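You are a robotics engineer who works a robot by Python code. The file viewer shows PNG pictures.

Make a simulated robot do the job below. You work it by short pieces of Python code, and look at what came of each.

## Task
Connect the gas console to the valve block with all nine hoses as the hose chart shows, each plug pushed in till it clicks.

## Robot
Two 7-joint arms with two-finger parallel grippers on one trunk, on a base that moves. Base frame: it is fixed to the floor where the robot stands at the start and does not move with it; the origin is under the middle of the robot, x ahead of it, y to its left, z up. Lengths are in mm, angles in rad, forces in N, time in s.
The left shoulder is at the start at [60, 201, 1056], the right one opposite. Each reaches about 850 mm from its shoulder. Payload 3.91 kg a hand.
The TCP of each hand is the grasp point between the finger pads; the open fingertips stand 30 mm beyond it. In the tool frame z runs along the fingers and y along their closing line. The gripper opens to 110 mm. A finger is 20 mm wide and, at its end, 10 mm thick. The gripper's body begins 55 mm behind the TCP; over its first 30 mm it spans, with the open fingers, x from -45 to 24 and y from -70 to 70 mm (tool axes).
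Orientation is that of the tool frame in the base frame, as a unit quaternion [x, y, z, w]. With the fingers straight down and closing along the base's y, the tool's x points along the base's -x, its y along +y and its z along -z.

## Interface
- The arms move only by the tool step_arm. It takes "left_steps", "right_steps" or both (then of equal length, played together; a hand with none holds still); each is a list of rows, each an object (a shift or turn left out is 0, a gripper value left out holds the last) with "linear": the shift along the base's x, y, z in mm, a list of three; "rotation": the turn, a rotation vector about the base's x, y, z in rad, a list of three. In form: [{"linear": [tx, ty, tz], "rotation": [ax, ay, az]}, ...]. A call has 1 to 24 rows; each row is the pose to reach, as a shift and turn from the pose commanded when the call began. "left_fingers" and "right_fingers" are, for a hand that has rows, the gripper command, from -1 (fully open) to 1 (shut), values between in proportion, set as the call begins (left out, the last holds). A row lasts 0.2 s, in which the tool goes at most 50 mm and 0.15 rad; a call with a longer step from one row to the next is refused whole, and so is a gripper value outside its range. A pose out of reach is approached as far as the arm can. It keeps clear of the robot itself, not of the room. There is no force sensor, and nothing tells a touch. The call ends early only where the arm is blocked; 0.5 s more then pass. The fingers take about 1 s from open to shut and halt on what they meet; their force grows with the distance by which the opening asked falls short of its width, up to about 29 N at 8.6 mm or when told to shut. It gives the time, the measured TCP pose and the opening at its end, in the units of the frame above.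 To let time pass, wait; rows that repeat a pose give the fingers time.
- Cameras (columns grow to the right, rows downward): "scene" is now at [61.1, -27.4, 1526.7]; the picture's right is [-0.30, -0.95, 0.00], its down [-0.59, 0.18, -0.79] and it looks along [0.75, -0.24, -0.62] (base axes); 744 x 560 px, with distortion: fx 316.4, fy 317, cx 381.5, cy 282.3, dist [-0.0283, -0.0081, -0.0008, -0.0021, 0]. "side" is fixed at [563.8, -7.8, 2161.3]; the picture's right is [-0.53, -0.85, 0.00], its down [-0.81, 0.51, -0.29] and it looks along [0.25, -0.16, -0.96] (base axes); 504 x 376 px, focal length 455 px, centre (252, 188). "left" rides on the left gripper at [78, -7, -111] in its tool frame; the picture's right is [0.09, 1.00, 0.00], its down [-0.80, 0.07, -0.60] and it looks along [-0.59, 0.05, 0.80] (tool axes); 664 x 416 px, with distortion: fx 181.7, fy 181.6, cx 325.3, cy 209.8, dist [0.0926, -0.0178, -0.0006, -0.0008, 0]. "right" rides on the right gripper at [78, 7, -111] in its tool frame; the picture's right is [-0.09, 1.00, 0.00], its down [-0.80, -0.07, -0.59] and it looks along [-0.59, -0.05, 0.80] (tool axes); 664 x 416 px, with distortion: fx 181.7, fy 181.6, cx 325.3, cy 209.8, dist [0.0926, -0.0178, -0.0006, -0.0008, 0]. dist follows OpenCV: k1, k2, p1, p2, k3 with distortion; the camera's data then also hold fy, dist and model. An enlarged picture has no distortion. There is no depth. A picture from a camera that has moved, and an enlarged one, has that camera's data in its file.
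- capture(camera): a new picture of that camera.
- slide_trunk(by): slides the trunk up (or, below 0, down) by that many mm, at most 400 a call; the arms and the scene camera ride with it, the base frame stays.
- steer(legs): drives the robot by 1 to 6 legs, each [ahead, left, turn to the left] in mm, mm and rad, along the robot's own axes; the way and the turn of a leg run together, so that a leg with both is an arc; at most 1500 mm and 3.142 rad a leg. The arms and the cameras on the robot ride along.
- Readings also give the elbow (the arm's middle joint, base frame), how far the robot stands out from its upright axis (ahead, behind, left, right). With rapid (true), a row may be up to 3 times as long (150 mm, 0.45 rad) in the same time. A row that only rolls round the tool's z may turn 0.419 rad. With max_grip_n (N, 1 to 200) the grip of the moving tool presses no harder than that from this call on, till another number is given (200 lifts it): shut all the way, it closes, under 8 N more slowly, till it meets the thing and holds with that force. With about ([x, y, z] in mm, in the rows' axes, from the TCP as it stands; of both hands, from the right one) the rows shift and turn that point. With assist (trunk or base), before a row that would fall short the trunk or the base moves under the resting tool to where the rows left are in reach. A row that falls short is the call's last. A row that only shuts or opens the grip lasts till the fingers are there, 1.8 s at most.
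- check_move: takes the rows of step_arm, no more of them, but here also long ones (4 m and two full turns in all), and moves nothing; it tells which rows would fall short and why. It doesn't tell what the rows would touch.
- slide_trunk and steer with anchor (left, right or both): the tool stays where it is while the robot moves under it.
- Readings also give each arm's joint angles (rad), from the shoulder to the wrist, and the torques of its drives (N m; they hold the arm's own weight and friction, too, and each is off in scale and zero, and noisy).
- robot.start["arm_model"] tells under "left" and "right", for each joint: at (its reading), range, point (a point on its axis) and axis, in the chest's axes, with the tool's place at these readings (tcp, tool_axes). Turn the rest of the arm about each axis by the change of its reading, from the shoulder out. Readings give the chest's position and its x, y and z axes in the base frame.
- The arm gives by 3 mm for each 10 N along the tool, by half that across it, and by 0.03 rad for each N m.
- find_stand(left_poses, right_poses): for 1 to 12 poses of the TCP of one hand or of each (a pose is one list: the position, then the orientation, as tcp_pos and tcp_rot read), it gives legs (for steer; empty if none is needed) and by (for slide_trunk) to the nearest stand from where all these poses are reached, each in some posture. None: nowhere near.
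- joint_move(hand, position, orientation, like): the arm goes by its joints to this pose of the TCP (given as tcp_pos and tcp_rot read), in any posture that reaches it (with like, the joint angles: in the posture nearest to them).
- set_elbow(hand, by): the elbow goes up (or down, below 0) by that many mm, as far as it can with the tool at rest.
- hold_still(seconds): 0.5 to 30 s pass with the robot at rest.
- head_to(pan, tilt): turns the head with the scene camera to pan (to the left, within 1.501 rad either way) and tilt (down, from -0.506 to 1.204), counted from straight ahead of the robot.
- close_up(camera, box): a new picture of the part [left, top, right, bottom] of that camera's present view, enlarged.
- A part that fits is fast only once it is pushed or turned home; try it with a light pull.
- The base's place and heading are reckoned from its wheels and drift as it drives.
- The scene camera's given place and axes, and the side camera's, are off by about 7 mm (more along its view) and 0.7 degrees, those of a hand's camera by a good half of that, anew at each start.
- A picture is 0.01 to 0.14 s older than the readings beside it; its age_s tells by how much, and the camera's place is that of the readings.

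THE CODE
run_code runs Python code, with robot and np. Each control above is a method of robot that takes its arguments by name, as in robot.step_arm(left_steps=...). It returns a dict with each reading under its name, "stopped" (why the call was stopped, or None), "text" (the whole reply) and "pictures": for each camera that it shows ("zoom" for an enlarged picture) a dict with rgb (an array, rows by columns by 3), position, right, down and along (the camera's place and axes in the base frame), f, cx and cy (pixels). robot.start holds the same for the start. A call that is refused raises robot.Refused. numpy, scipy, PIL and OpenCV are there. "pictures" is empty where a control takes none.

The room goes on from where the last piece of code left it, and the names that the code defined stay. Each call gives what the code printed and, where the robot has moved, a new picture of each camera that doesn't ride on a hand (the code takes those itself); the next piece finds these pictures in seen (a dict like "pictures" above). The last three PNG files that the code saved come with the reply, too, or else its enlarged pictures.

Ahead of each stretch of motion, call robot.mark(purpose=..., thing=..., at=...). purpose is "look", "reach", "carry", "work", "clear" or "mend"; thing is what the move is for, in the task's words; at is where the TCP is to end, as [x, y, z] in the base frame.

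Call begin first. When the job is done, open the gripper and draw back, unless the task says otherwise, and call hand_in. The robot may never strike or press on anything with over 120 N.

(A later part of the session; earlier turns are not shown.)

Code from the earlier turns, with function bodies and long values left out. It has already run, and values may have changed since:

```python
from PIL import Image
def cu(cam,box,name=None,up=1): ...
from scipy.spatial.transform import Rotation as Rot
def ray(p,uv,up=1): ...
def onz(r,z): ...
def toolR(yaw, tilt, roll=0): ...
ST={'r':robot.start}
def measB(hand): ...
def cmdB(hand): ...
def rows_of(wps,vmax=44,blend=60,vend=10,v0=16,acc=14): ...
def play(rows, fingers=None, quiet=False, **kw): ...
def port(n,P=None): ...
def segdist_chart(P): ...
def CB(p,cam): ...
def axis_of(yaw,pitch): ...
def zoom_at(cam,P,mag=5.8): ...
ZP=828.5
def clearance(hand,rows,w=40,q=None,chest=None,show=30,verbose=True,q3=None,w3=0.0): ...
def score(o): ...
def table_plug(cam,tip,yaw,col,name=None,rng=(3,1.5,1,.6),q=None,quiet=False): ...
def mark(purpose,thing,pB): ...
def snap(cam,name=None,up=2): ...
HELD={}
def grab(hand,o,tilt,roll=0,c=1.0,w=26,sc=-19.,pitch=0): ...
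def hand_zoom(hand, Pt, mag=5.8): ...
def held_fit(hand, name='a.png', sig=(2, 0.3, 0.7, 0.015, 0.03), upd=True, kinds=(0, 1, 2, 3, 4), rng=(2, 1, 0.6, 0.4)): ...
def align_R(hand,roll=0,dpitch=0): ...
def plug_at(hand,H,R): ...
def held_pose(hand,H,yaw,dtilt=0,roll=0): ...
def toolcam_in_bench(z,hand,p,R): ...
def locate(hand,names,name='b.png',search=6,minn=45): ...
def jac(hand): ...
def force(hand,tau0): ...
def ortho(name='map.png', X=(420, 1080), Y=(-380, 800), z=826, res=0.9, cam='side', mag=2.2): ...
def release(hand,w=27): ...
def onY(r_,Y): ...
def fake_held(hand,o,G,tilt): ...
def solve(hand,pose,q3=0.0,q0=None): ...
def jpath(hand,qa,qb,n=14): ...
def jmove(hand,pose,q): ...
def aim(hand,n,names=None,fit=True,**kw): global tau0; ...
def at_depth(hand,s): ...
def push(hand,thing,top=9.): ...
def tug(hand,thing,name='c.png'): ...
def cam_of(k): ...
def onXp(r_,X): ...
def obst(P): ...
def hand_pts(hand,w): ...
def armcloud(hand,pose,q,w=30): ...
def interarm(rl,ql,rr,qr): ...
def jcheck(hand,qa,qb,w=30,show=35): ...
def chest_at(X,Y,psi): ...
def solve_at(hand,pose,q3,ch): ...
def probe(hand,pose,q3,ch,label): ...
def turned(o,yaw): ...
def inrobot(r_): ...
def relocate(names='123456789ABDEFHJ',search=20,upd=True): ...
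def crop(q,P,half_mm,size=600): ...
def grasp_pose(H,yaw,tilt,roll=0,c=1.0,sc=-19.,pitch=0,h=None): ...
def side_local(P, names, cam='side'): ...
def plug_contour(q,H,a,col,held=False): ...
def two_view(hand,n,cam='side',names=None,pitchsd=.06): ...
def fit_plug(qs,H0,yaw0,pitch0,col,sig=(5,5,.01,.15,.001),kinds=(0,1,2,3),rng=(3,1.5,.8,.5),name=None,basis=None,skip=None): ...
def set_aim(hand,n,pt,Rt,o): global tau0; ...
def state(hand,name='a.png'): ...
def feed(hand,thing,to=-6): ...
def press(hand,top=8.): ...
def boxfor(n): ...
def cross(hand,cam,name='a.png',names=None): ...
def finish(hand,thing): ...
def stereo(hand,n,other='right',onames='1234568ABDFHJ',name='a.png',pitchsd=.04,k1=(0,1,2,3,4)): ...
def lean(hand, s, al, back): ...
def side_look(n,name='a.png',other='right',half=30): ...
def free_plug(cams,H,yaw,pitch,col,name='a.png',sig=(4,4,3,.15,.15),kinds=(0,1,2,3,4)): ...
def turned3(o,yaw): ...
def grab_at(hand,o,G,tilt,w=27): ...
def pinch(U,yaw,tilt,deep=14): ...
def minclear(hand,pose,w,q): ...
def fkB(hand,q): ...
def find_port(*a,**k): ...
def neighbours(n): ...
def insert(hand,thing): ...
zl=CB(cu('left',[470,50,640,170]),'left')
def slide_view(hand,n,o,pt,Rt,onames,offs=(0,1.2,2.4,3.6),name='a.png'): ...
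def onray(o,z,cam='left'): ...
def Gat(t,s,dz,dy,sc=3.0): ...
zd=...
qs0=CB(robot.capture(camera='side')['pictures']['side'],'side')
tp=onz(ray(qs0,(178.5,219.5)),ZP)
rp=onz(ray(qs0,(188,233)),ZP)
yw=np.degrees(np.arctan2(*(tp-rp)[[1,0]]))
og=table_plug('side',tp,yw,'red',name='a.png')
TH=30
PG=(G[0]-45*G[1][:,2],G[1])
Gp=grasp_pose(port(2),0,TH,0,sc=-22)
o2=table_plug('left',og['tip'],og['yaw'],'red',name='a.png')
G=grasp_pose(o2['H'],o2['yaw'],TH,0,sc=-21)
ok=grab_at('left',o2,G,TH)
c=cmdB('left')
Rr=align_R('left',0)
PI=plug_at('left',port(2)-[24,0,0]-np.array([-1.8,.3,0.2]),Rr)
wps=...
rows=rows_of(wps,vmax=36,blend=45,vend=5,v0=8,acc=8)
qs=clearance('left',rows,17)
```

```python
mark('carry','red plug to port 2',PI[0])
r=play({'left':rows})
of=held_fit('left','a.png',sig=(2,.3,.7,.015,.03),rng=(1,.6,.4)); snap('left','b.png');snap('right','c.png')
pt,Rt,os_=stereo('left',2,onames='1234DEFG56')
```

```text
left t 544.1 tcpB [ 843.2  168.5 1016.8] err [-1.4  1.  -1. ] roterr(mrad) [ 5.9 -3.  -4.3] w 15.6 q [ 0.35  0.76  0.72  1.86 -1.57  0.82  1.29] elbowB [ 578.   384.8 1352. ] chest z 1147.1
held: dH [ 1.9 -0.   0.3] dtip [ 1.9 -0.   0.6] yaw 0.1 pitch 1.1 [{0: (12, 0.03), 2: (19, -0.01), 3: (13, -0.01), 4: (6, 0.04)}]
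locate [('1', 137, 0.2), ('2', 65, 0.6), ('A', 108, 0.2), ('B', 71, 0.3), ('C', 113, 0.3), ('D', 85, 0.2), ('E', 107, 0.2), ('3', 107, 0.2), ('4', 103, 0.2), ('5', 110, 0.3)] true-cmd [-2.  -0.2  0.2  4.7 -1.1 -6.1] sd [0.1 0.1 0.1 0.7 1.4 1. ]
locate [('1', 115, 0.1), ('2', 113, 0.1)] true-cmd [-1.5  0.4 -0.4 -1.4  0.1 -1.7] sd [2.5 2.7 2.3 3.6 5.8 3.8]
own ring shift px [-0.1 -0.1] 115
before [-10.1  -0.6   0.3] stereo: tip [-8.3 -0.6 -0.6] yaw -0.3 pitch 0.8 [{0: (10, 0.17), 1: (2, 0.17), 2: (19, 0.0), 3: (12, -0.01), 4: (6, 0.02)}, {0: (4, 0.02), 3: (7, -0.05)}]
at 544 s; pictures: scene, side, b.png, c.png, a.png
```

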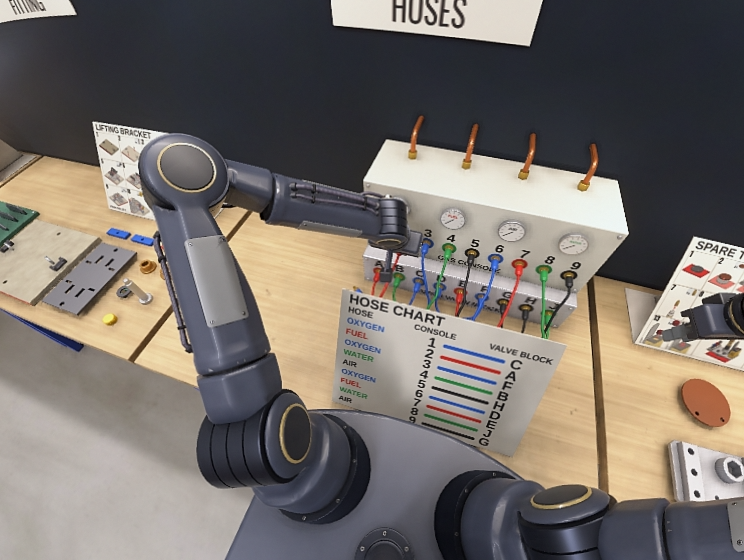

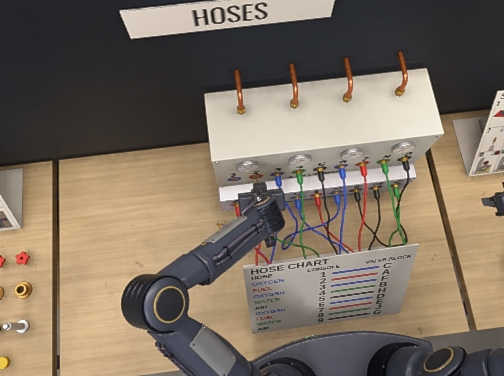

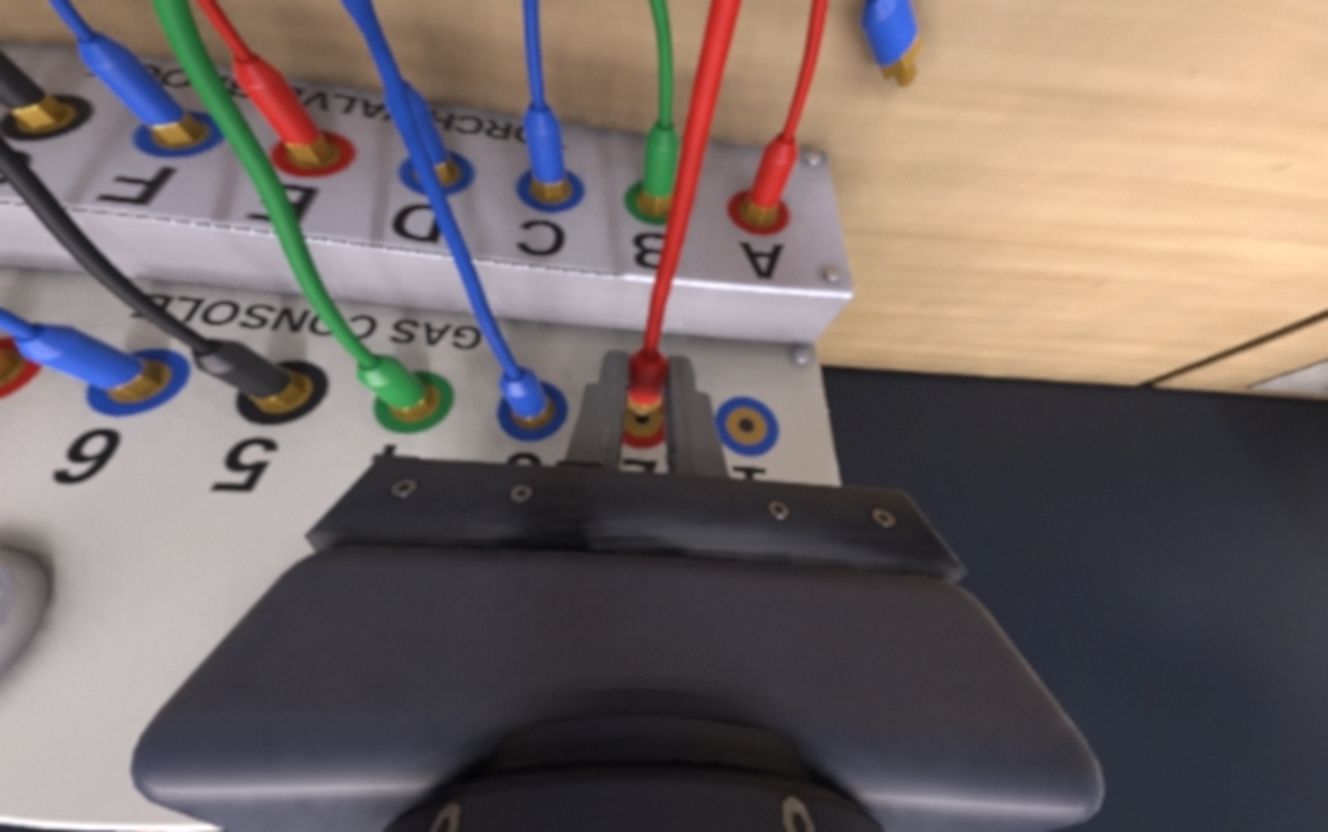

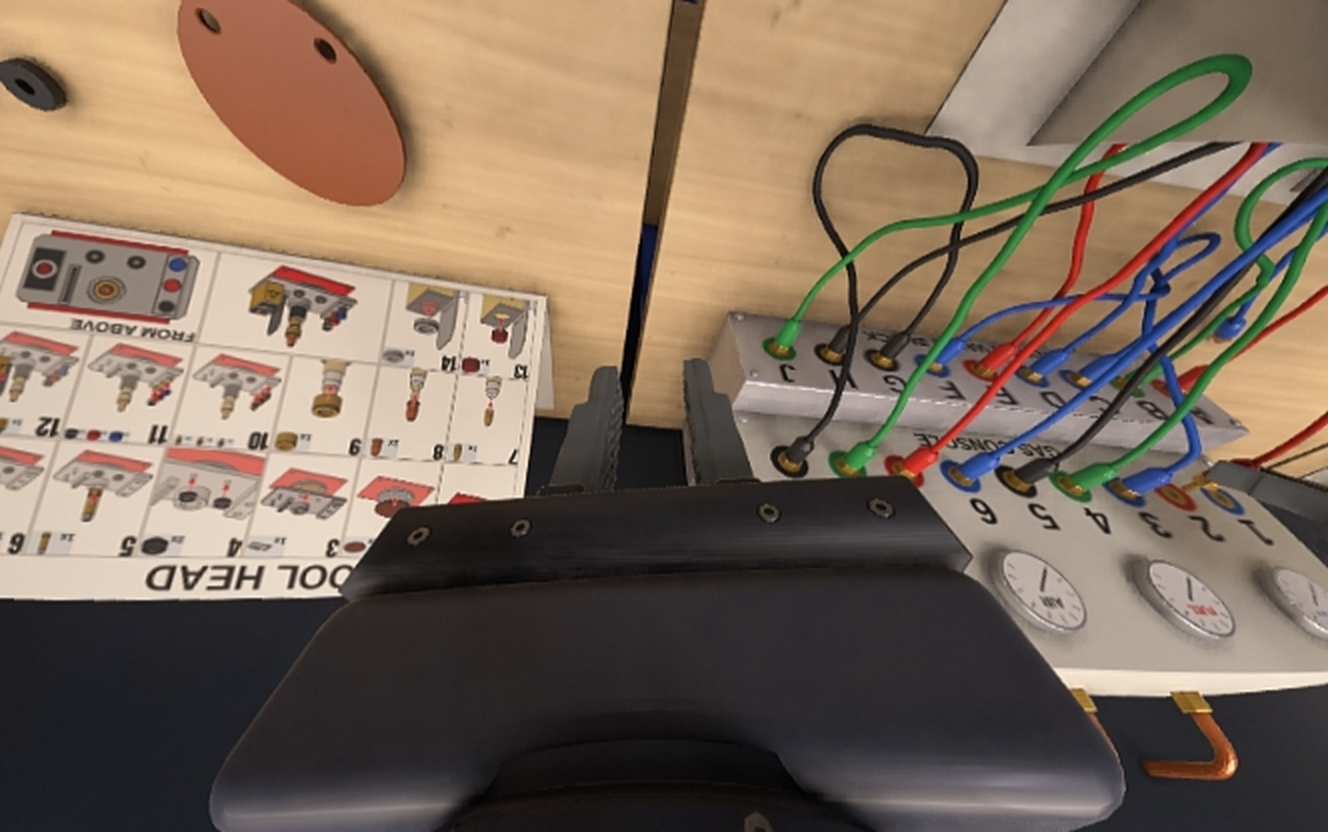

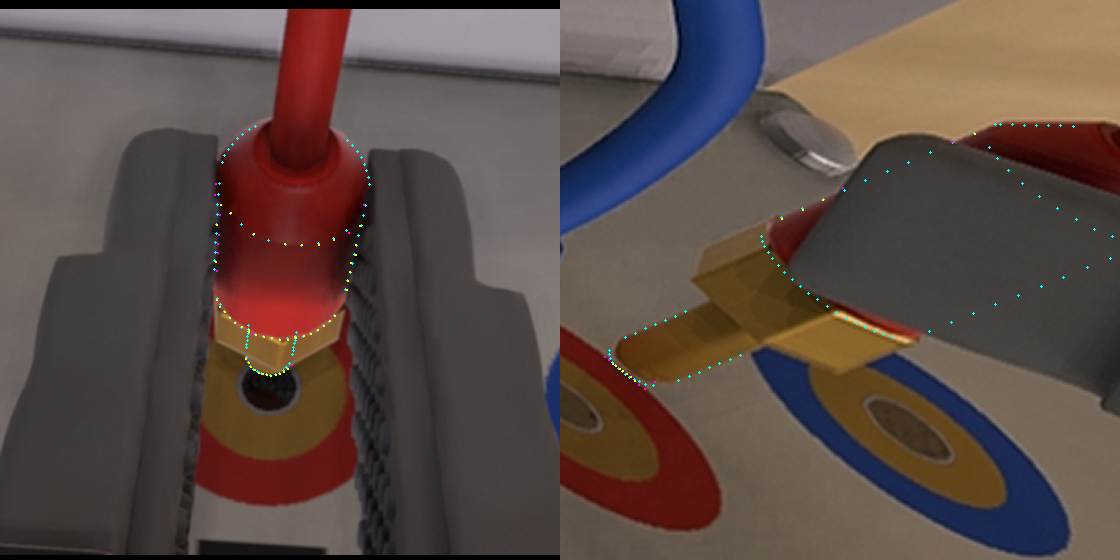

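```python
oo=dict(os_); oo['H']=os_['H']-0.4*np.array([.9,0,-.43])
set_aim('left',2,pt,Rt,oo)
print(minclear('left',at_depth('left',0),17,np.array(ST['r']['left_joint angles']))[0])
ok=insert('left','red plug into port 2'); print(ok)
```

```text
[(7, 'body-gauge'), (9, 'fing-console'), (19, 'body-console')]
locate [('1', 144, 0.3), ('A', 110, 0.2), ('B', 72, 0.2), ('C', 111, 0.2), ('D', 83, 0.1), ('E', 112, 0.1), ('3', 106, 0.2), ('4', 103, 0.1), ('5', 110, 0.1)] true-cmd [-2.9 -0.2  0.4  0.9  3.8 -5.2] sd [0.1 0.1 0.1 0.7 1.2 0.9]
H-port [-7.   0.   0.1] slip [-0.  -0.1  0. ] pitch -0.5 depth -6.74 [{2: (19, 0.0), 4: (5, 0.02)}] F [1.6 1.2 1.2] lag 0.8
locate [('1', 144, 0.1), ('3', 109, 0.2), ('4', 106, 0.0), ('5', 110, 0.2)] true-cmd [-9.6 -0.2  0.3  3.4 -0.  -4.6] sd [0.2 0.1 0.1 0.9 6.  1.5]
H-port [ 0.3 -0.1  0.1] slip [-0.1 -0.1  0. ] pitch -0.5 depth 0.52 [{2: (19, 0.01), 4: (6, -0.01)}] F [16.3  1.2  0.9] lag 7.6
err [ 2.2 -0.2 -0.8]
locate [('1', 144, 0.3), ('A', 109, 0.2), ('B', 72, 0.7), ('C', 111, 0.2), ('D', 85, 0.2), ('E', 105, 0.1), ('3', 106, 0.2), ('4', 101, 0.1), ('5', 111, 0.3)] true-cmd [ 1.8 -0.2  0.2  1.5 -1.9 -4.7] sd [0.1 0.1 0.1 0.7 1.2 0.9]
H-port [0.3 0.  0.1] slip [ 0.  -0.1  0. ] pitch -0.2 depth 0.39 [{2: (19, 0.0), 4: (5, 0.01)}] F [-8.   0.5  4. ] lag -3.7
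HOLDS
True
at 548 s; pictures: scene, side, a.png, b.png, c.png
```

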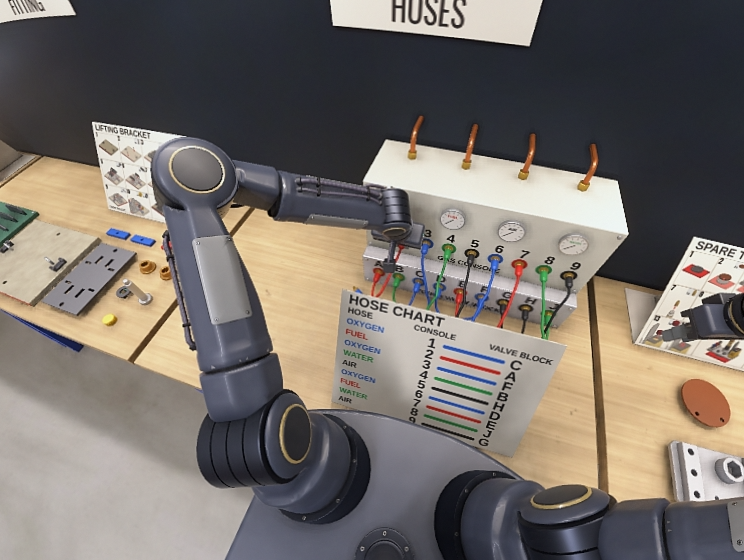

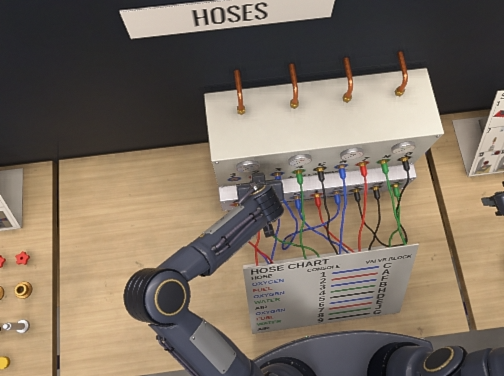

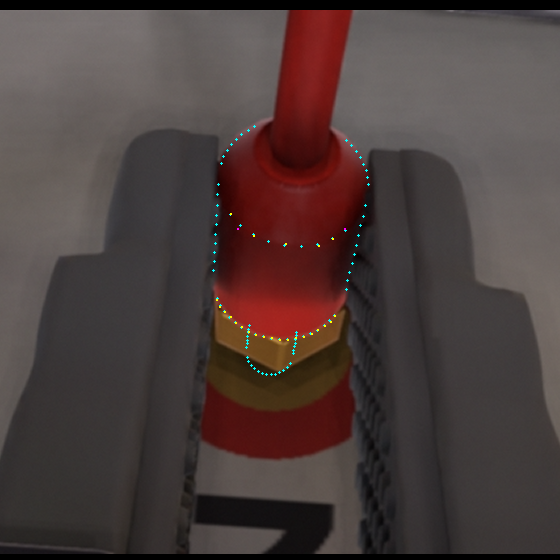

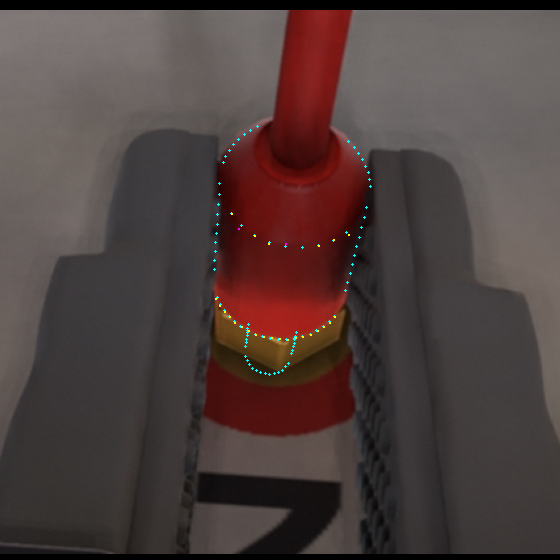

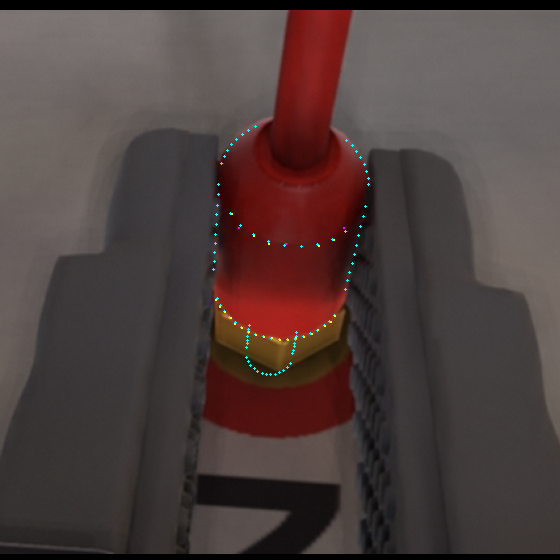

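```python
best=None
for H_ in ([813,279,830],[812,282,829],[815,278,831],[810,276,832]):
  for pit in (-10,-20):
    o_=fit_plug([zd,zl],np.array(H_,float),np.radians(52),np.radians(pit),'blue',sig=(5,5,3,.15,.2),kinds=(0,1,2,3,4))
    if best is None or score(o_)>score(best): best=o_
ob=fit_plug([zd,zl],best['H'],np.radians(best['yaw']),np.radians(best['pitch']),'blue',sig=(5,5,3,.15,.2),kinds=(0,1,2,3,4),rng=(1,.6),name='a.png'); ob['col']='blue'
print(ob['H'],ob['yaw'],ob['pitch'],ob['info'])
q0=np.array(ST['r']['left_joint angles'])
for th in (24,27,30):
    for roll in (-12,-6,0,6):
        G=grasp_pose(ob['H'],ob['yaw'],th,roll,sc=-20,pitch=ob['pitch'],h=8.0)
        tips=np.array([G[0]+G[1]@np.array([x,y,30.]) for x in (-10,10) for y in (-23,23)])
        a,q=minclear('left',G,27,q0); b,_=minclear('left',(G[0]-40*G[1][:,2],G[1]),27,q0)
        print(th,roll,a,b[:2],'zmin %.1f'%tips[:,2].min(),'q6 %.2f q7 %.2f'%(q[5],q[6]))
for th in (24,27,30):
    Gp=grasp_pose(port(1),0,th,0,sc=-21,h=8)
    for roll in (0,-10,-18):
        Rr=Rot.from_euler('x',roll,degrees=True).as_matrix(); pose=(port(1)+Rr@(Gp[0]-port(1)),Rr@Gp[1])
        a,q=minclear('left',pose,17,q0); b,_=minclear('left',(pose[0]-[24,0,0],pose[1]),17,q0); print(th,roll,a,b[:1],'q6 %.2f'%q[5])
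```

```text
[815.1 283.2 827.1] 51.96229432950162 -8.097038124611247 [{0: (10, 0.15), 1: (7, 0.51), 2: (14, -0.02), 3: (0, 0.53), 4: (0, -0.82)}, {0: (9, 0.05), 1: (2, 0.18), 2: (6, -0.33), 3: (11, -0.0), 4: (4, 0.02)}]
24 -12 [(20, 'fore-chart'), (21, 'fing-A'), (23, 'body-valve')] [(10, 'fore-chart'), (21, 'fing-A')] zmin 818.4 q6 0.76 q7 2.29
24 -6 [(16, 'body-valve'), (19, 'fing-A'), (22, 'body-A')] [(19, 'fing-A'), (25, 'fore-chart')] zmin 820.6 q6 0.81 q7 2.17
24 0 [(10, 'body-valve'), (15, 'fing-A'), (17, 'body-A')] [(15, 'fing-A'), (25, 'body-valve')] zmin 823.0 q6 0.86 q7 2.05
24 6 [(3, 'body-valve'), (10, 'fing-A'), (14, 'body-A')] [(9, 'fing-A'), (14, 'body-valve')] zmin 820.6 q6 0.99 q7 1.95
27 -12 [(12, 'fore-chart'), (21, 'fing-A'), (26, 'body-A')] [(0, 'fore-chart'), (21, 'fing-A')] zmin 818.2 q6 0.79 q7 2.38
27 -6 [(18, 'body-valve'), (18, 'fore-chart'), (20, 'fing-A')] [(17, 'fore-chart'), (19, 'fing-A')] zmin 820.4 q6 0.78 q7 2.27
27 0 [(12, 'body-valve'), (14, 'fing-A'), (17, 'body-A')] [(14, 'fing-A'), (27, 'body-valve')] zmin 822.8 q6 0.95 q7 2.12
27 6 [(6, 'body-valve'), (9, 'fing-A'), (13, 'body-A')] [(8, 'fing-A'), (16, 'body-valve')] zmin 820.4 q6 0.90 q7 2.01
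30 -12 [(5, 'fore-chart'), (22, 'fing-A'), (26, 'body-A')] [(-8, 'fore-chart'), (22, 'fing-A')] zmin 818.1 q6 0.88 q7 2.44
30 -6 [(11, 'fore-chart'), (19, 'fing-A'), (21, 'body-valve')] [(10, 'fore-chart'), (19, 'fing-A')] zmin 820.3 q6 0.88 q7 2.33
30 0 [(14, 'body-valve'), (14, 'fing-A'), (17, 'body-A')] [(13, 'fing-A'), (25, 'fore-chart')] zmin 822.6 q6 0.97 q7 2.20
30 6 [(8, 'body-valve'), (8, 'fing-A'), (11, 'body-B')] [(7, 'fing-A'), (18, 'body-valve')] zmin 820.3 q6 1.04 q7 2.09
24 0 [(1, 'body-gauge'), (10, 'fing-console'), (13, 'body-console')] [(25, 'body-gauge')] q6 0.86
24 -10 [(10, 'fing-console'), (11, 'body-gauge'), (13, 'body-console')] [(27, 'body-gauge')] q6 0.72
24 -18 [(10, 'fing-console'), (13, 'body-console'), (18, 'body-gauge')] [(31, 'fing-2')] q6 0.67
27 0 [(4, 'body-gauge'), (9, 'fing-console'), (16, 'body-console')] [(28, 'body-gauge')] q6 0.80
27 -10 [(9, 'fing-console'), (12, 'body-gauge'), (16, 'body-console')] [(30, 'body-gauge')] q6 0.67
27 -18 [(9, 'fing-console'), (16, 'body-console'), (21, 'body-gauge')] [(32, 'fing-2')] q6 0.59
30 0 [(8, 'body-gauge'), (8, 'fing-console'), (20, 'body-console')] [(30, 'fing-2')] q6 0.74
30 -10 [(8, 'fing-console'), (14, 'body-gauge'), (20, 'body-console')] [(31, 'fing-2')] q6 0.61
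30 -18 [(8, 'fing-console'), (20, 'body-console'), (25, 'body-gauge')] [(32, 'fing-2')] q6 0.48
at 548 s; pictures: a.png
```

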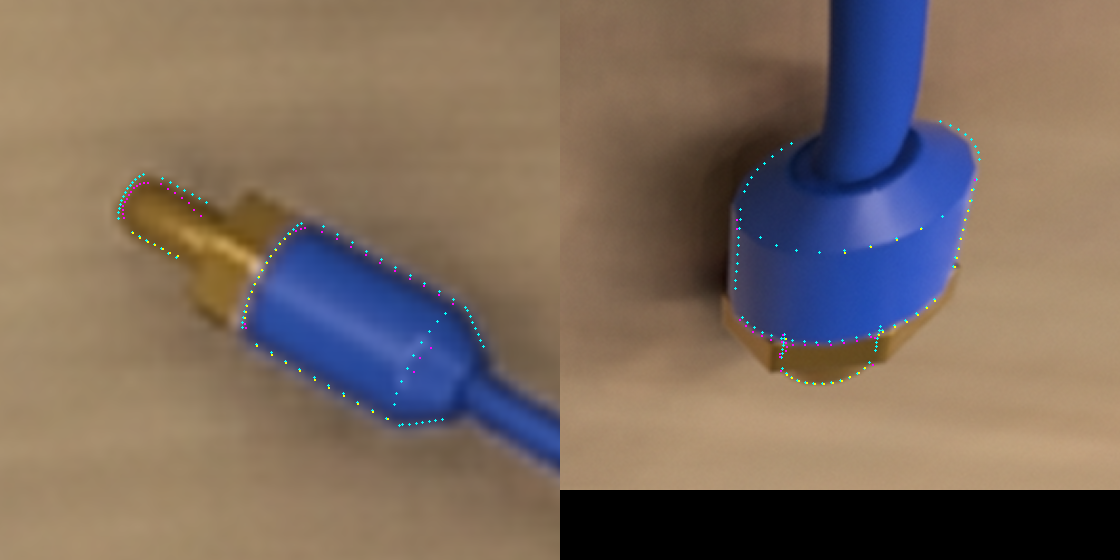

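```python
ob['H'][2]=829.5
for yw in (52,46,40):
  for th in (24,26):
    for roll in (-6,-3):
        o_=turned3(ob,yw); G=grasp_pose(o_['H'],yw,th,roll,sc=-20,pitch=ob['pitch'],h=7.5)
        tips=np.array([G[0]+G[1]@np.array([x,y,30.]) for x in (-10,10) for y in (-23,23)])
        a,q=minclear('left',G,27,q0); b,_=minclear('left',(G[0]-40*G[1][:,2]+[2,8,0],G[1]),27,q0)
        print(yw,th,roll,a,b[:2],'zmin %.1f'%tips[:,2].min(),'q6 %.2f q7 %.2f'%(q[5],q[6]))
```

```text
52 24 -6 [(16, 'body-valve'), (18, 'fing-A'), (25, 'body-A')] [(20, 'fing-A'), (29, 'fore-chart')] zmin 823.5 q6 0.83 q7 2.16
52 24 -3 [(13, 'body-valve'), (17, 'fing-A'), (23, 'body-A')] [(19, 'fing-A'), (31, 'body-valve')] zmin 824.7 q6 0.88 q7 2.10
52 26 -6 [(17, 'body-valve'), (18, 'fing-A'), (22, 'fore-chart')] [(20, 'fing-A'), (23, 'fore-chart')] zmin 823.4 q6 0.86 q7 2.21
52 26 -3 [(14, 'body-valve'), (18, 'fing-A'), (22, 'body-A')] [(19, 'fing-A'), (30, 'fore-chart')] zmin 824.5 q6 0.90 q7 2.15
46 24 -6 [(19, 'body-valve'), (21, 'fing-A'), (26, 'body-A')] [(22, 'fing-A'), (27, 'fore-chart')] zmin 823.5 q6 0.82 q7 2.05
46 24 -3 [(16, 'body-valve'), (18, 'fing-A'), (24, 'body-A')] [(21, 'fing-A'), (33, 'fore-chart')] zmin 824.7 q6 0.81 q7 2.01
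46 26 -6 [(20, 'fing-A'), (21, 'body-valve'), (21, 'fore-chart')] [(20, 'fore-chart'), (22, 'fing-A')] zmin 823.4 q6 0.85 q7 2.11
46 26 -3 [(18, 'body-valve'), (18, 'fing-A'), (24, 'body-A')] [(21, 'fing-A'), (27, 'fore-chart')] zmin 824.5 q6 0.88 q7 2.06
40 24 -6 [(20, 'fing-A'), (23, 'body-valve'), (28, 'body-A')] [(25, 'fing-A'), (27, 'fore-chart')] zmin 823.5 q6 0.79 q7 1.94
40 24 -3 [(18, 'fing-A'), (20, 'body-valve'), (25, 'body-A')] [(23, 'fing-A'), (31, 'fore-chart')] zmin 824.7 q6 0.83 q7 1.91
40 26 -6 [(20, 'fing-A'), (22, 'fore-chart'), (24, 'body-valve')] [(19, 'fore-chart'), (25, 'fing-A')] zmin 823.4 q6 0.82 q7 2.00
40 26 -3 [(18, 'fing-A'), (22, 'body-valve'), (24, 'fore-chart')] [(24, 'fing-A'), (24, 'fore-chart')] zmin 824.5 q6 0.86 q7 1.96
at 548 s; pictures: none, as the robot has not moved
```

```python
zs2=CB(cu('scene',[335,235,435,310]),'scene'); zd2=CB(cu('side',[205,200,305,290]),'side')
Image.fromarray(zs2['rgb']).save('a.png'); Image.fromarray(zd2['rgb']).resize((1008,752),Image.LANCZOS).save('b.png'); snap('left','c.png')
```

```text
at 548 s; pictures: a.png, b.png, c.png
```

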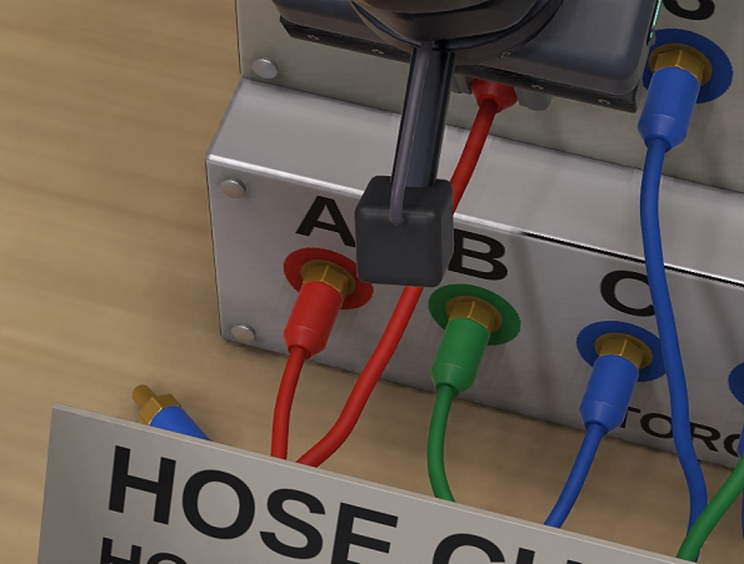

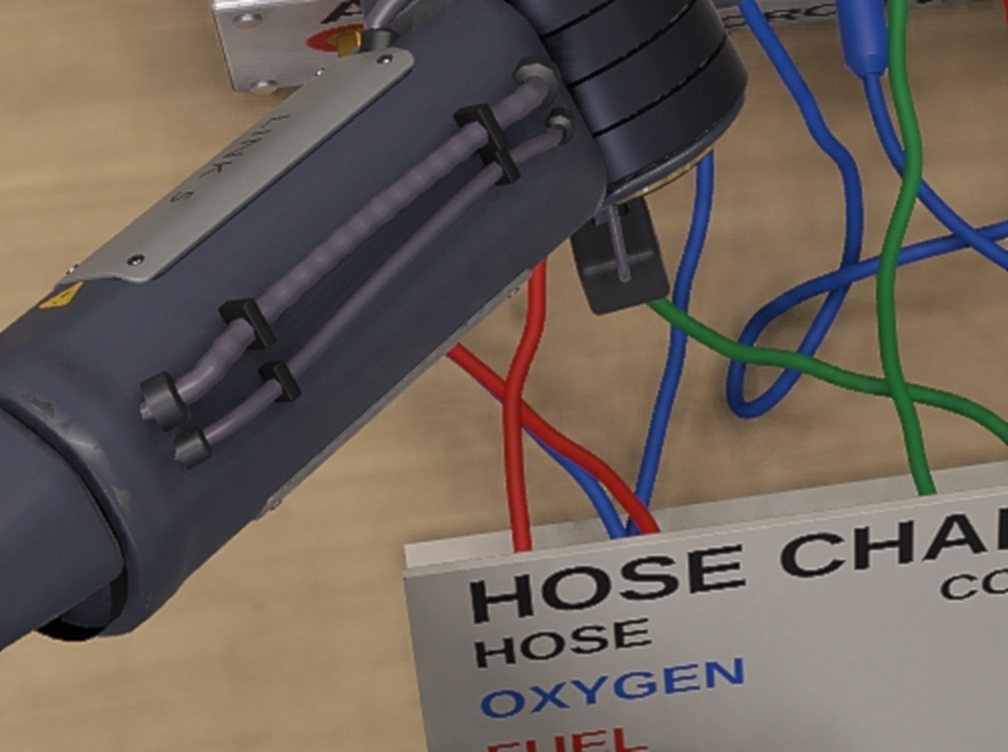

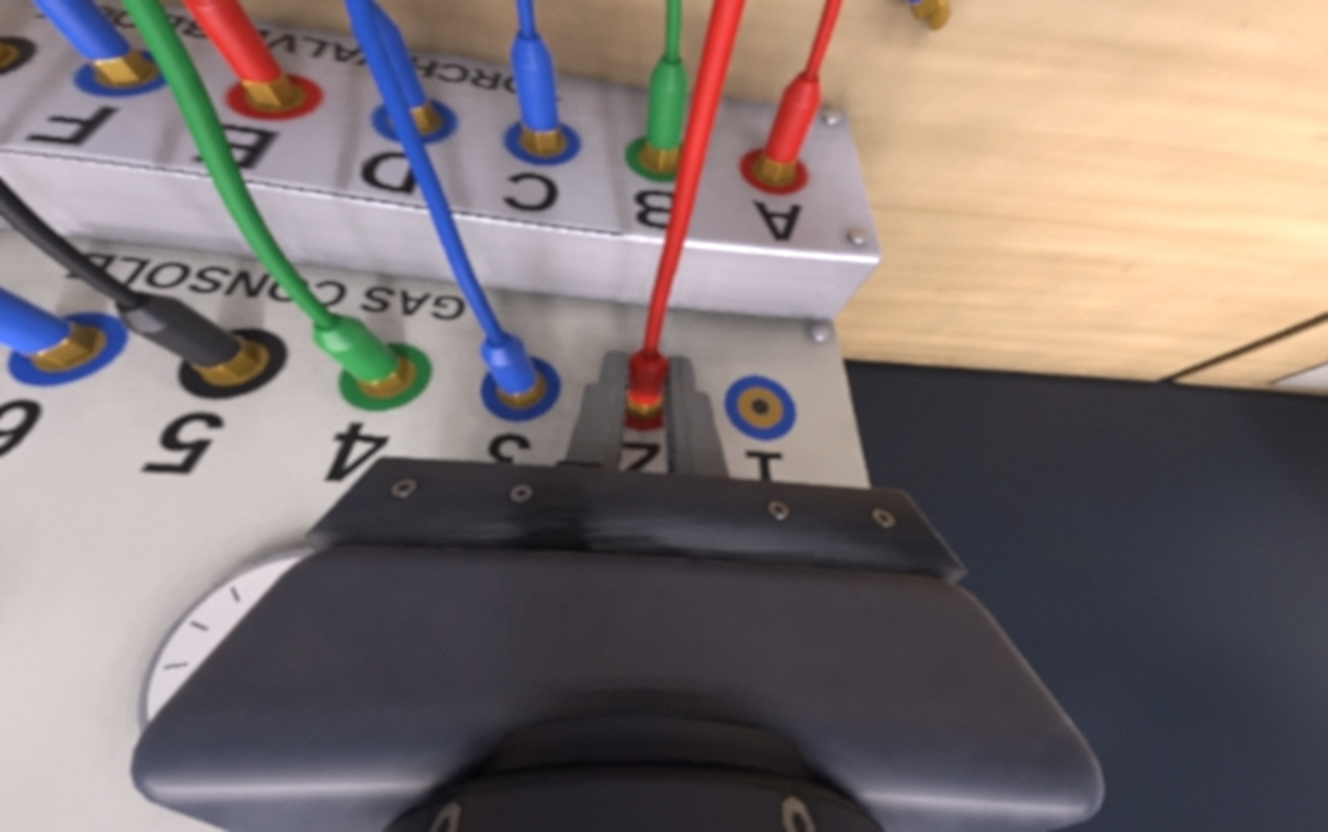

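```python
TH,RO,YW=24,-4,42
o_=turned3(ob,YW); G=grasp_pose(o_['H'],YW,TH,RO,sc=-20,pitch=ob['pitch'],h=7.5)
PG=(G[0]-40*G[1][:,2]+[4,12,0],G[1])
c=cmdB('left'); c=(c[0]+[2.5,0,0],c[1])
wps=[c,(c[0]-36*c[1][:,2],c[1]),(np.array([826,250,1052.]),toolR(10,14)),(np.array([805,325,985.]),toolR(32,11,-2)),(G[0]-62*G[1][:,2]+[10,38,0],toolR(YW,14,-4)),PG]
rows=rows_of(wps,vmax=42,blend=45,vend=8,v0=10,acc=11)
qs=clearance('left',rows,28)
for p,R in rows: print(p.round(0),(p+R@np.array([78,-7,-111.])).round(0))
```

```text
12 rows; {'fing-console': (14, 0), 'fing-3': (25, 0), 'fing-A': (23, 11), 'fing-2': (5, 0), 'body-console': (25, 0), 'body-gauge': (13, 0)} | q_end [ 0.5   0.89  0.53  1.88 -1.59  0.8   1.89] elbow [ 591.5  416.3 1305.1] min|q6| 0.80 max dq 0.26
[ 862.  168. 1027.] [ 740.  159. 1087.]
[ 852.  170. 1044.] [ 731.  161. 1105.]
[ 842.  193. 1051.] [ 726.  179. 1120.]
[ 833.  226. 1051.] [ 725.  205. 1131.]
[ 824.  257. 1042.] [ 725.  228. 1130.]
[ 817.  283. 1023.] [ 724.  244. 1114.]
[ 810.  306. 1002.] [ 723.  258. 1095.]
[803. 316. 973.] [ 722.  259. 1066.]
[796. 304. 938.] [ 718.  239. 1028.]
[792. 290. 914.] [ 716.  220. 1002.]
[791. 277. 901.] [715. 205. 987.]
[791. 271. 896.] [714. 199. 981.]
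at 548 s; pictures: none, as the robot has not moved
```

```python
PG=(G[0]-38*G[1][:,2]+[3,22,0],G[1])
mark('clear','red plug in port 2',c[0]-36*c[1][:,2])
release('left',28)
wps=[cmdB('left'),(c[0]-36*c[1][:,2],c[1]),(np.array([826,250,1052.]),toolR(10,14)),(np.array([805,325,985.]),toolR(32,11,-2)),(G[0]-60*G[1][:,2]+[9,46,0],toolR(YW,14,-4)),PG]
rows=rows_of(wps,vmax=42,blend=45,vend=8,v0=10,acc=11)
mark('reach','loose plug of the blue hose 1-C',PG[0])
r=play({'left':rows}); snap('left','b.png')
o2=free_plug(['left'],ob['H'],ob['yaw'],ob['pitch'],'blue',sig=(4,4,2,.15,.15))
```

```text
left t 551.2 tcpB [790.  282.2 894.1] err [-0.6  0.7  0.3] roterr(mrad) [ 2.7  1.1 -6.1] w 27.6 q [ 0.5   0.87  0.5   1.88 -1.58  0.77  1.86] elbowB [ 584.   417.4 1309.4] chest z 1149.5
['left'] H [813.5 282.7 831. ] tip [822.1 293.5 828.4] yaw 51.7 pitch -10.6 [{0: (20, -0.0), 1: (8, 0.06), 2: (19, -0.03), 3: (13, 0.02), 4: (3, -0.13)}]
at 551 s; pictures: scene, side, b.png, a.png
```

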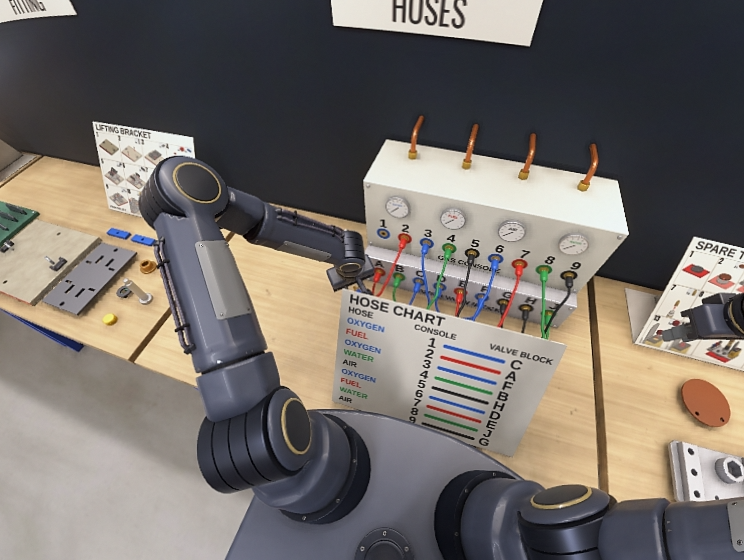

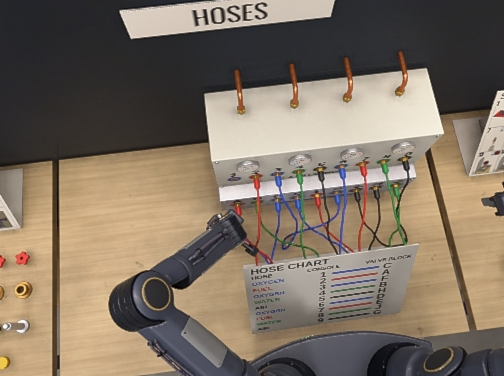

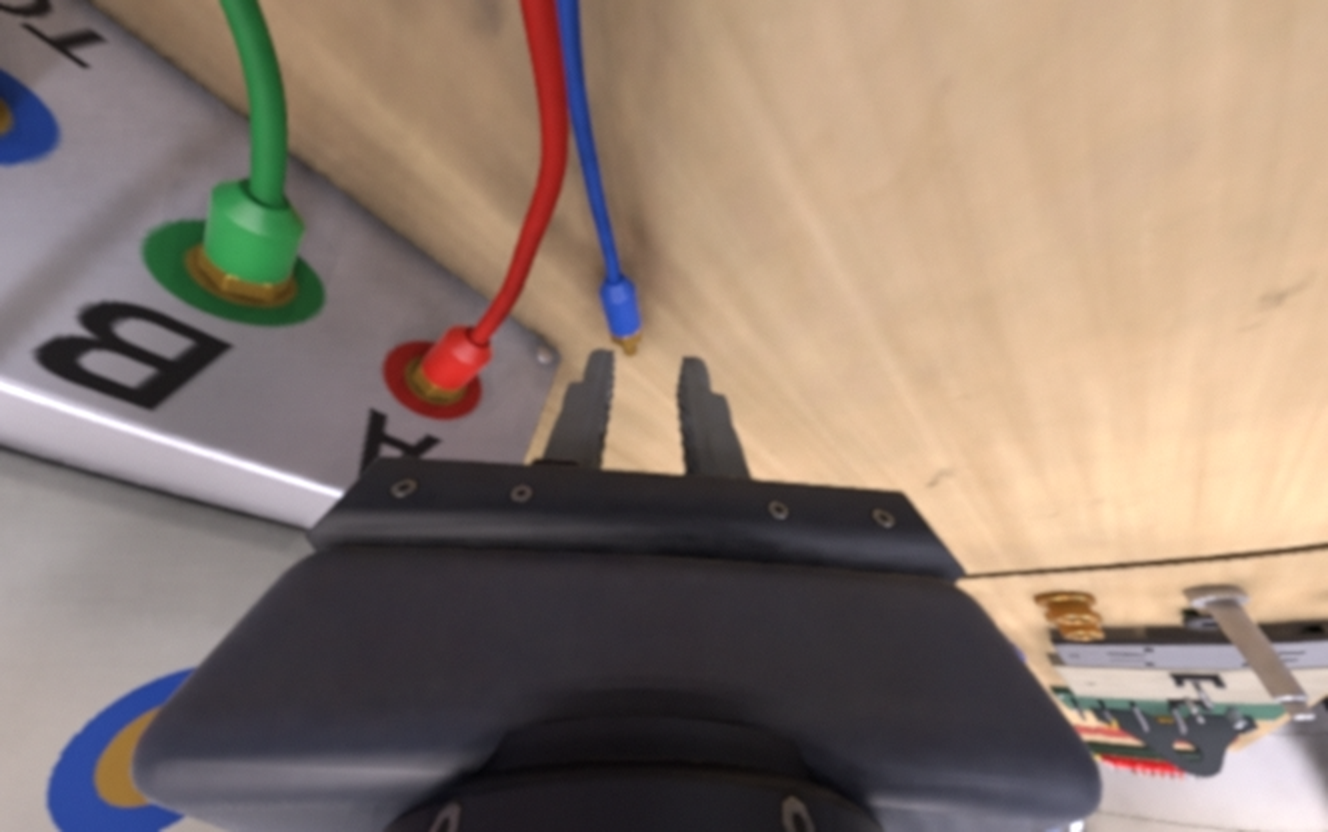

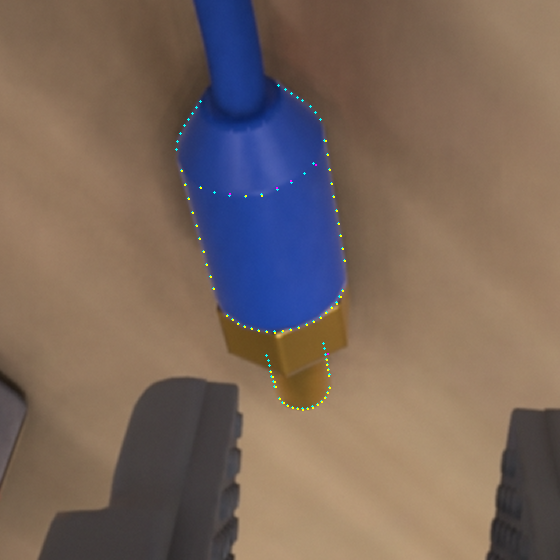

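```python
YW=44; o3=turned3(onray(o2,830.0),YW)
G=grasp_pose(o3['H'],YW,TH,RO,sc=-19,pitch=o2['pitch'],h=7.8)
tips=np.array([G[0]+G[1]@np.array([x,y,30.]) for x in (-10,10) for y in (-24,24)]); print(tips[:,2].min(), minclear('left',G,28,np.array(ST['r']['left_joint angles']))[0])
mark('reach','loose plug of the blue hose 1-C',G[0])
rows=rows_of([cmdB('left'),(G[0]-20*G[1][:,2],G[1]),G],vmax=20,blend=8,vend=5,v0=14,acc=7)
r=play({'left':rows},quiet=True)
if not r['stopped']:
    print('down err',measB('left')[0]-G[0]); play({'left':[G]},fingers={'left':1})
    fake_held('left',o3,G,TH); h=HELD['left']; h['H0']=h['H'].copy(); h['a0']=h['a'].copy()
    of=held_fit('left','a.png',sig=(2,.3,.7,.015,.05)); snap('left','b.png')
```

```text
825.4884148368575 [(16, 'body-valve'), (20, 'fing-A'), (26, 'body-A')]
down err [-0.5 -0.   0.9]
left t 553.2 tcpB [796.7 266.1 859.9] err [-0.8  0.3  1.3] roterr(mrad) [3.9 4.3 1.9] w 15.6 q [ 0.47  0.99  0.47  1.8  -1.58  0.77  1.9 ] elbowB [ 611.6  409.4 1279.3] chest z 1149.5
held: dH [-0.9 -0.1 -0.9] dtip [-0.9 -0.1 -0.8] yaw -0.1 pitch 0.6 [{0: (8, 0.14), 1: (4, 0.01), 2: (18, -0.01), 3: (13, -0.01), 4: (8, -0.01)}]
at 553 s; pictures: scene, side, a.png, b.png
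```

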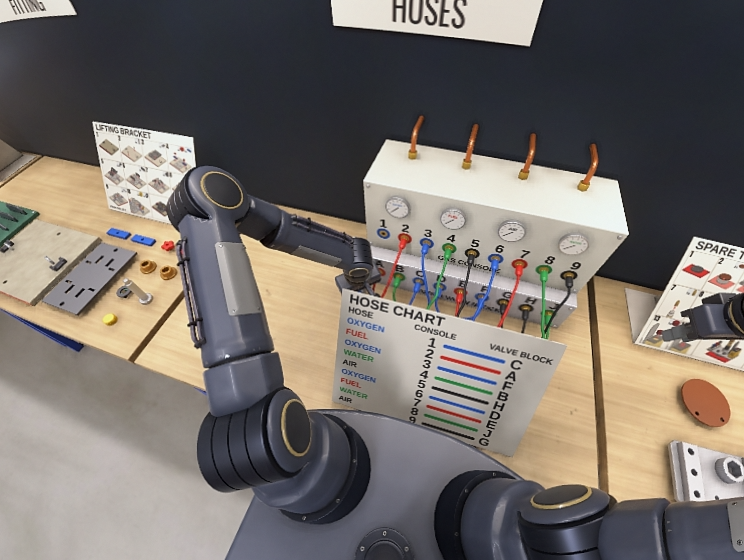

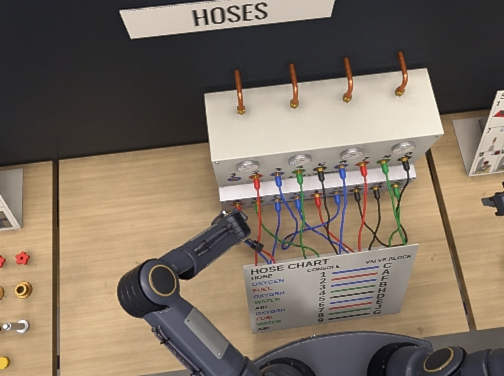

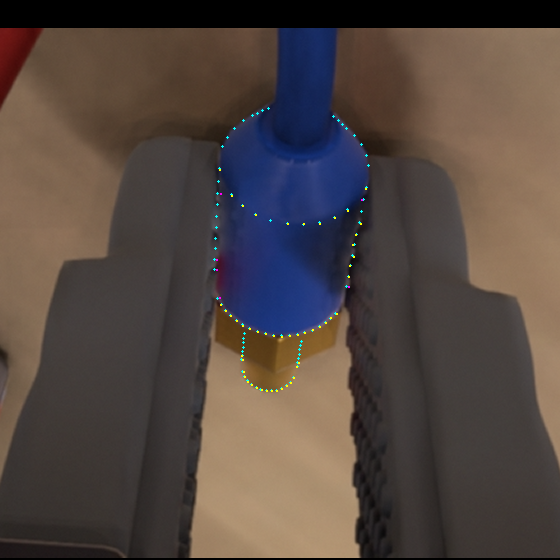

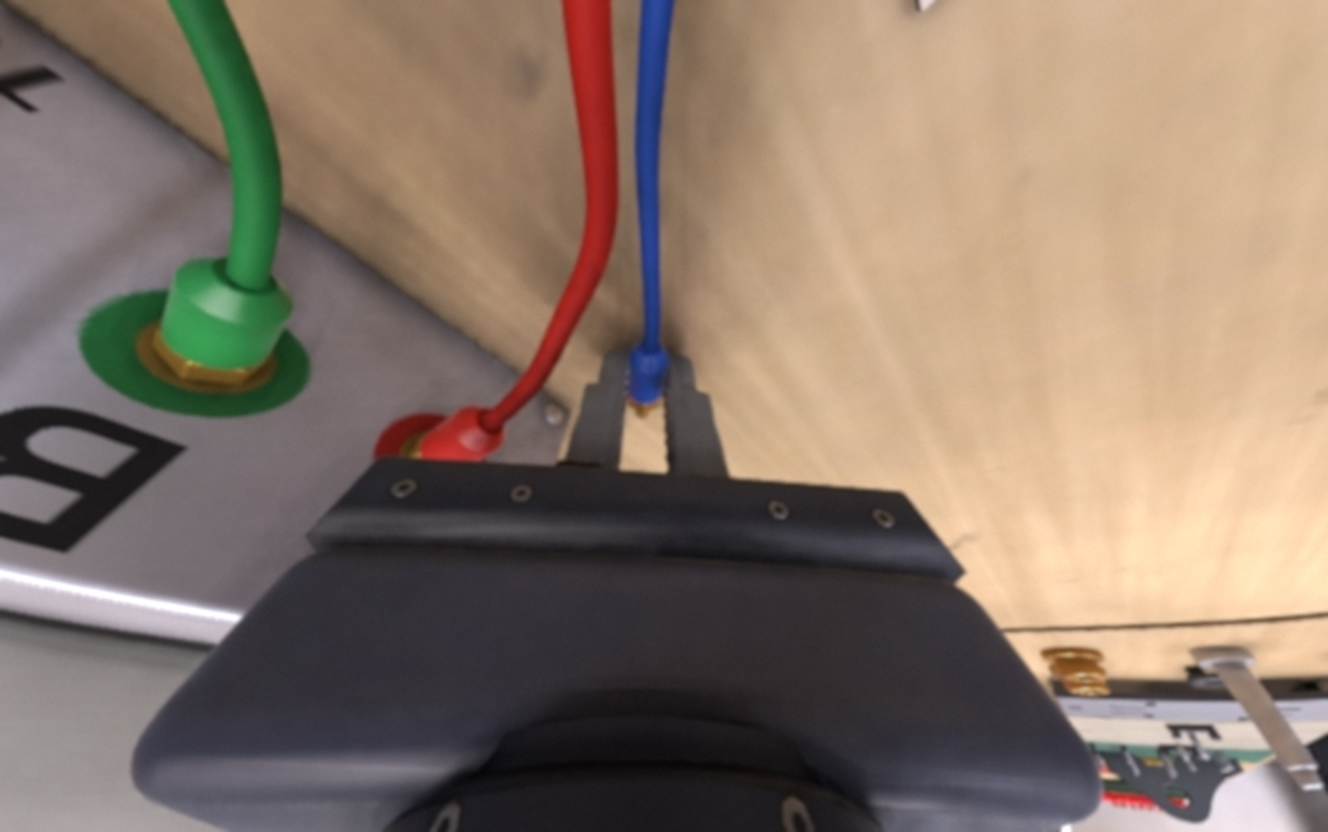

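```python
c=cmdB('left'); Rr=align_R('left',-14); PI=plug_at('left',port(1)-[24,0,0]-np.array([-1.8,.0,0.3]),Rr)
wps=[c,held_pose('left',(818,298,880),38,-11,-4),held_pose('left',(830,282,960),16,-9,-8),held_pose('left',(852,236,996),2,-3,-13),PI]
rows=rows_of(wps,vmax=32,blend=35,vend=5,v0=8,acc=8)
qs=clearance('left',rows,17)
for p,R in rows: print((p+R@HELD['left']['H']).round(0),(p+R@np.array([78,-7,-111.])).round(0))
print(minclear('left',(PI[0]+[22.5,0,0],PI[1]),17,qs[-1]))
```

```text
13 rows; {'fing-console': (29, 12), 'fing-table': (13, 0), 'fing-A': (25, 0), 'body-gauge': (26, 12), 'body-valve': (16, 0), 'cam-chart': (24, 7)} | q_end [ 0.71  0.79  0.92  1.76 -1.18  0.71  0.78] elbow [ 541.1  454.5 1320.4] min|q6| 0.71 max dq 0.16
[816. 283. 836.] [725. 198. 956.]
[816. 288. 850.] [723. 206. 970.]
[818. 294. 871.] [720. 217. 991.]
[821. 295. 895.] [ 715.  228. 1015.]
[824. 291. 914.] [ 711.  236. 1033.]
[826. 288. 933.] [ 708.  244. 1050.]
[830. 283. 951.] [ 706.  250. 1067.]
[835. 272. 966.] [ 705.  253. 1079.]
[842. 257. 979.] [ 707.  251. 1087.]
[849. 243. 990.] [ 710.  248. 1094.]
[862. 232. 995.] [ 720.  245. 1094.]
[873. 228. 994.] [ 730.  243. 1090.]
[878. 226. 994.] [ 734.  242. 1089.]
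([(6, 'fing-console'), (8, 'body-console'), (14, 'body-gauge')], array([ 0.7,  0.8,  0.9,  1.7, -1.2,  0.8,  0.7]))
at 553 s; pictures: none, as the robot has not moved
```

```python
mark('carry','blue plug to port 1',PI[0])
r=play({'left':rows})
of=held_fit('left','a.png',sig=(2,.3,.7,.015,.04),rng=(1.5,1,.6,.4)); snap('left','b.png');snap('right','c.png')
pt,Rt,os_=stereo('left',1,onames='1')
```

```text
left t 556.3 tcpB [ 849.   233.1 1018.3] err [-0.9  1.   0.2] roterr(mrad) [ 4.4 -1.6  2.2] w 15.6 q [ 0.7   0.77  0.9   1.77 -1.17  0.7   0.78] elbowB [ 537.2  452.  1323.7] chest z 1149.5
held: dH [-0.  -0.1 -1.3] dtip [-0. -0. -1.] yaw 0.1 pitch 1.5 [{0: (12, 0.12), 1: (4, -0.17), 2: (19, 0.01), 3: (13, -0.01), 4: (7, 0.02)}]
locate [('1', 69, 1.5), ('A', 112, 0.1), ('B', 111, 0.3), ('C', 88, 0.1), ('D', 115, 0.1), ('2', 108, 0.4), ('3', 111, 0.1), ('4', 105, 0.2)] true-cmd [-1.9  1.5  0.1  6.  -0.4 -0.3] sd [0.2 0.1 0.2 1.  1.7 1.2]
locate [('1', 102, 0.0)] true-cmd [-1.5  0.3 -0.5 -1.1  0.2 -1.5] sd [2.7 2.9 2.5 4.  5.9 4.2]
own ring shift px [0.  0.2] 105
before [-9.2  1.5 -0.4] stereo: tip [-7.2  1.2 -1.6] yaw 0.4 pitch 1.2 [{0: (14, 0.06), 1: (4, -0.21), 2: (19, -0.01), 3: (13, -0.01), 4: (9, -0.01)}, {0: (10, -0.01), 3: (7, 0.03)}]
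at 556 s; pictures: scene, side, b.png, c.png, a.png
```

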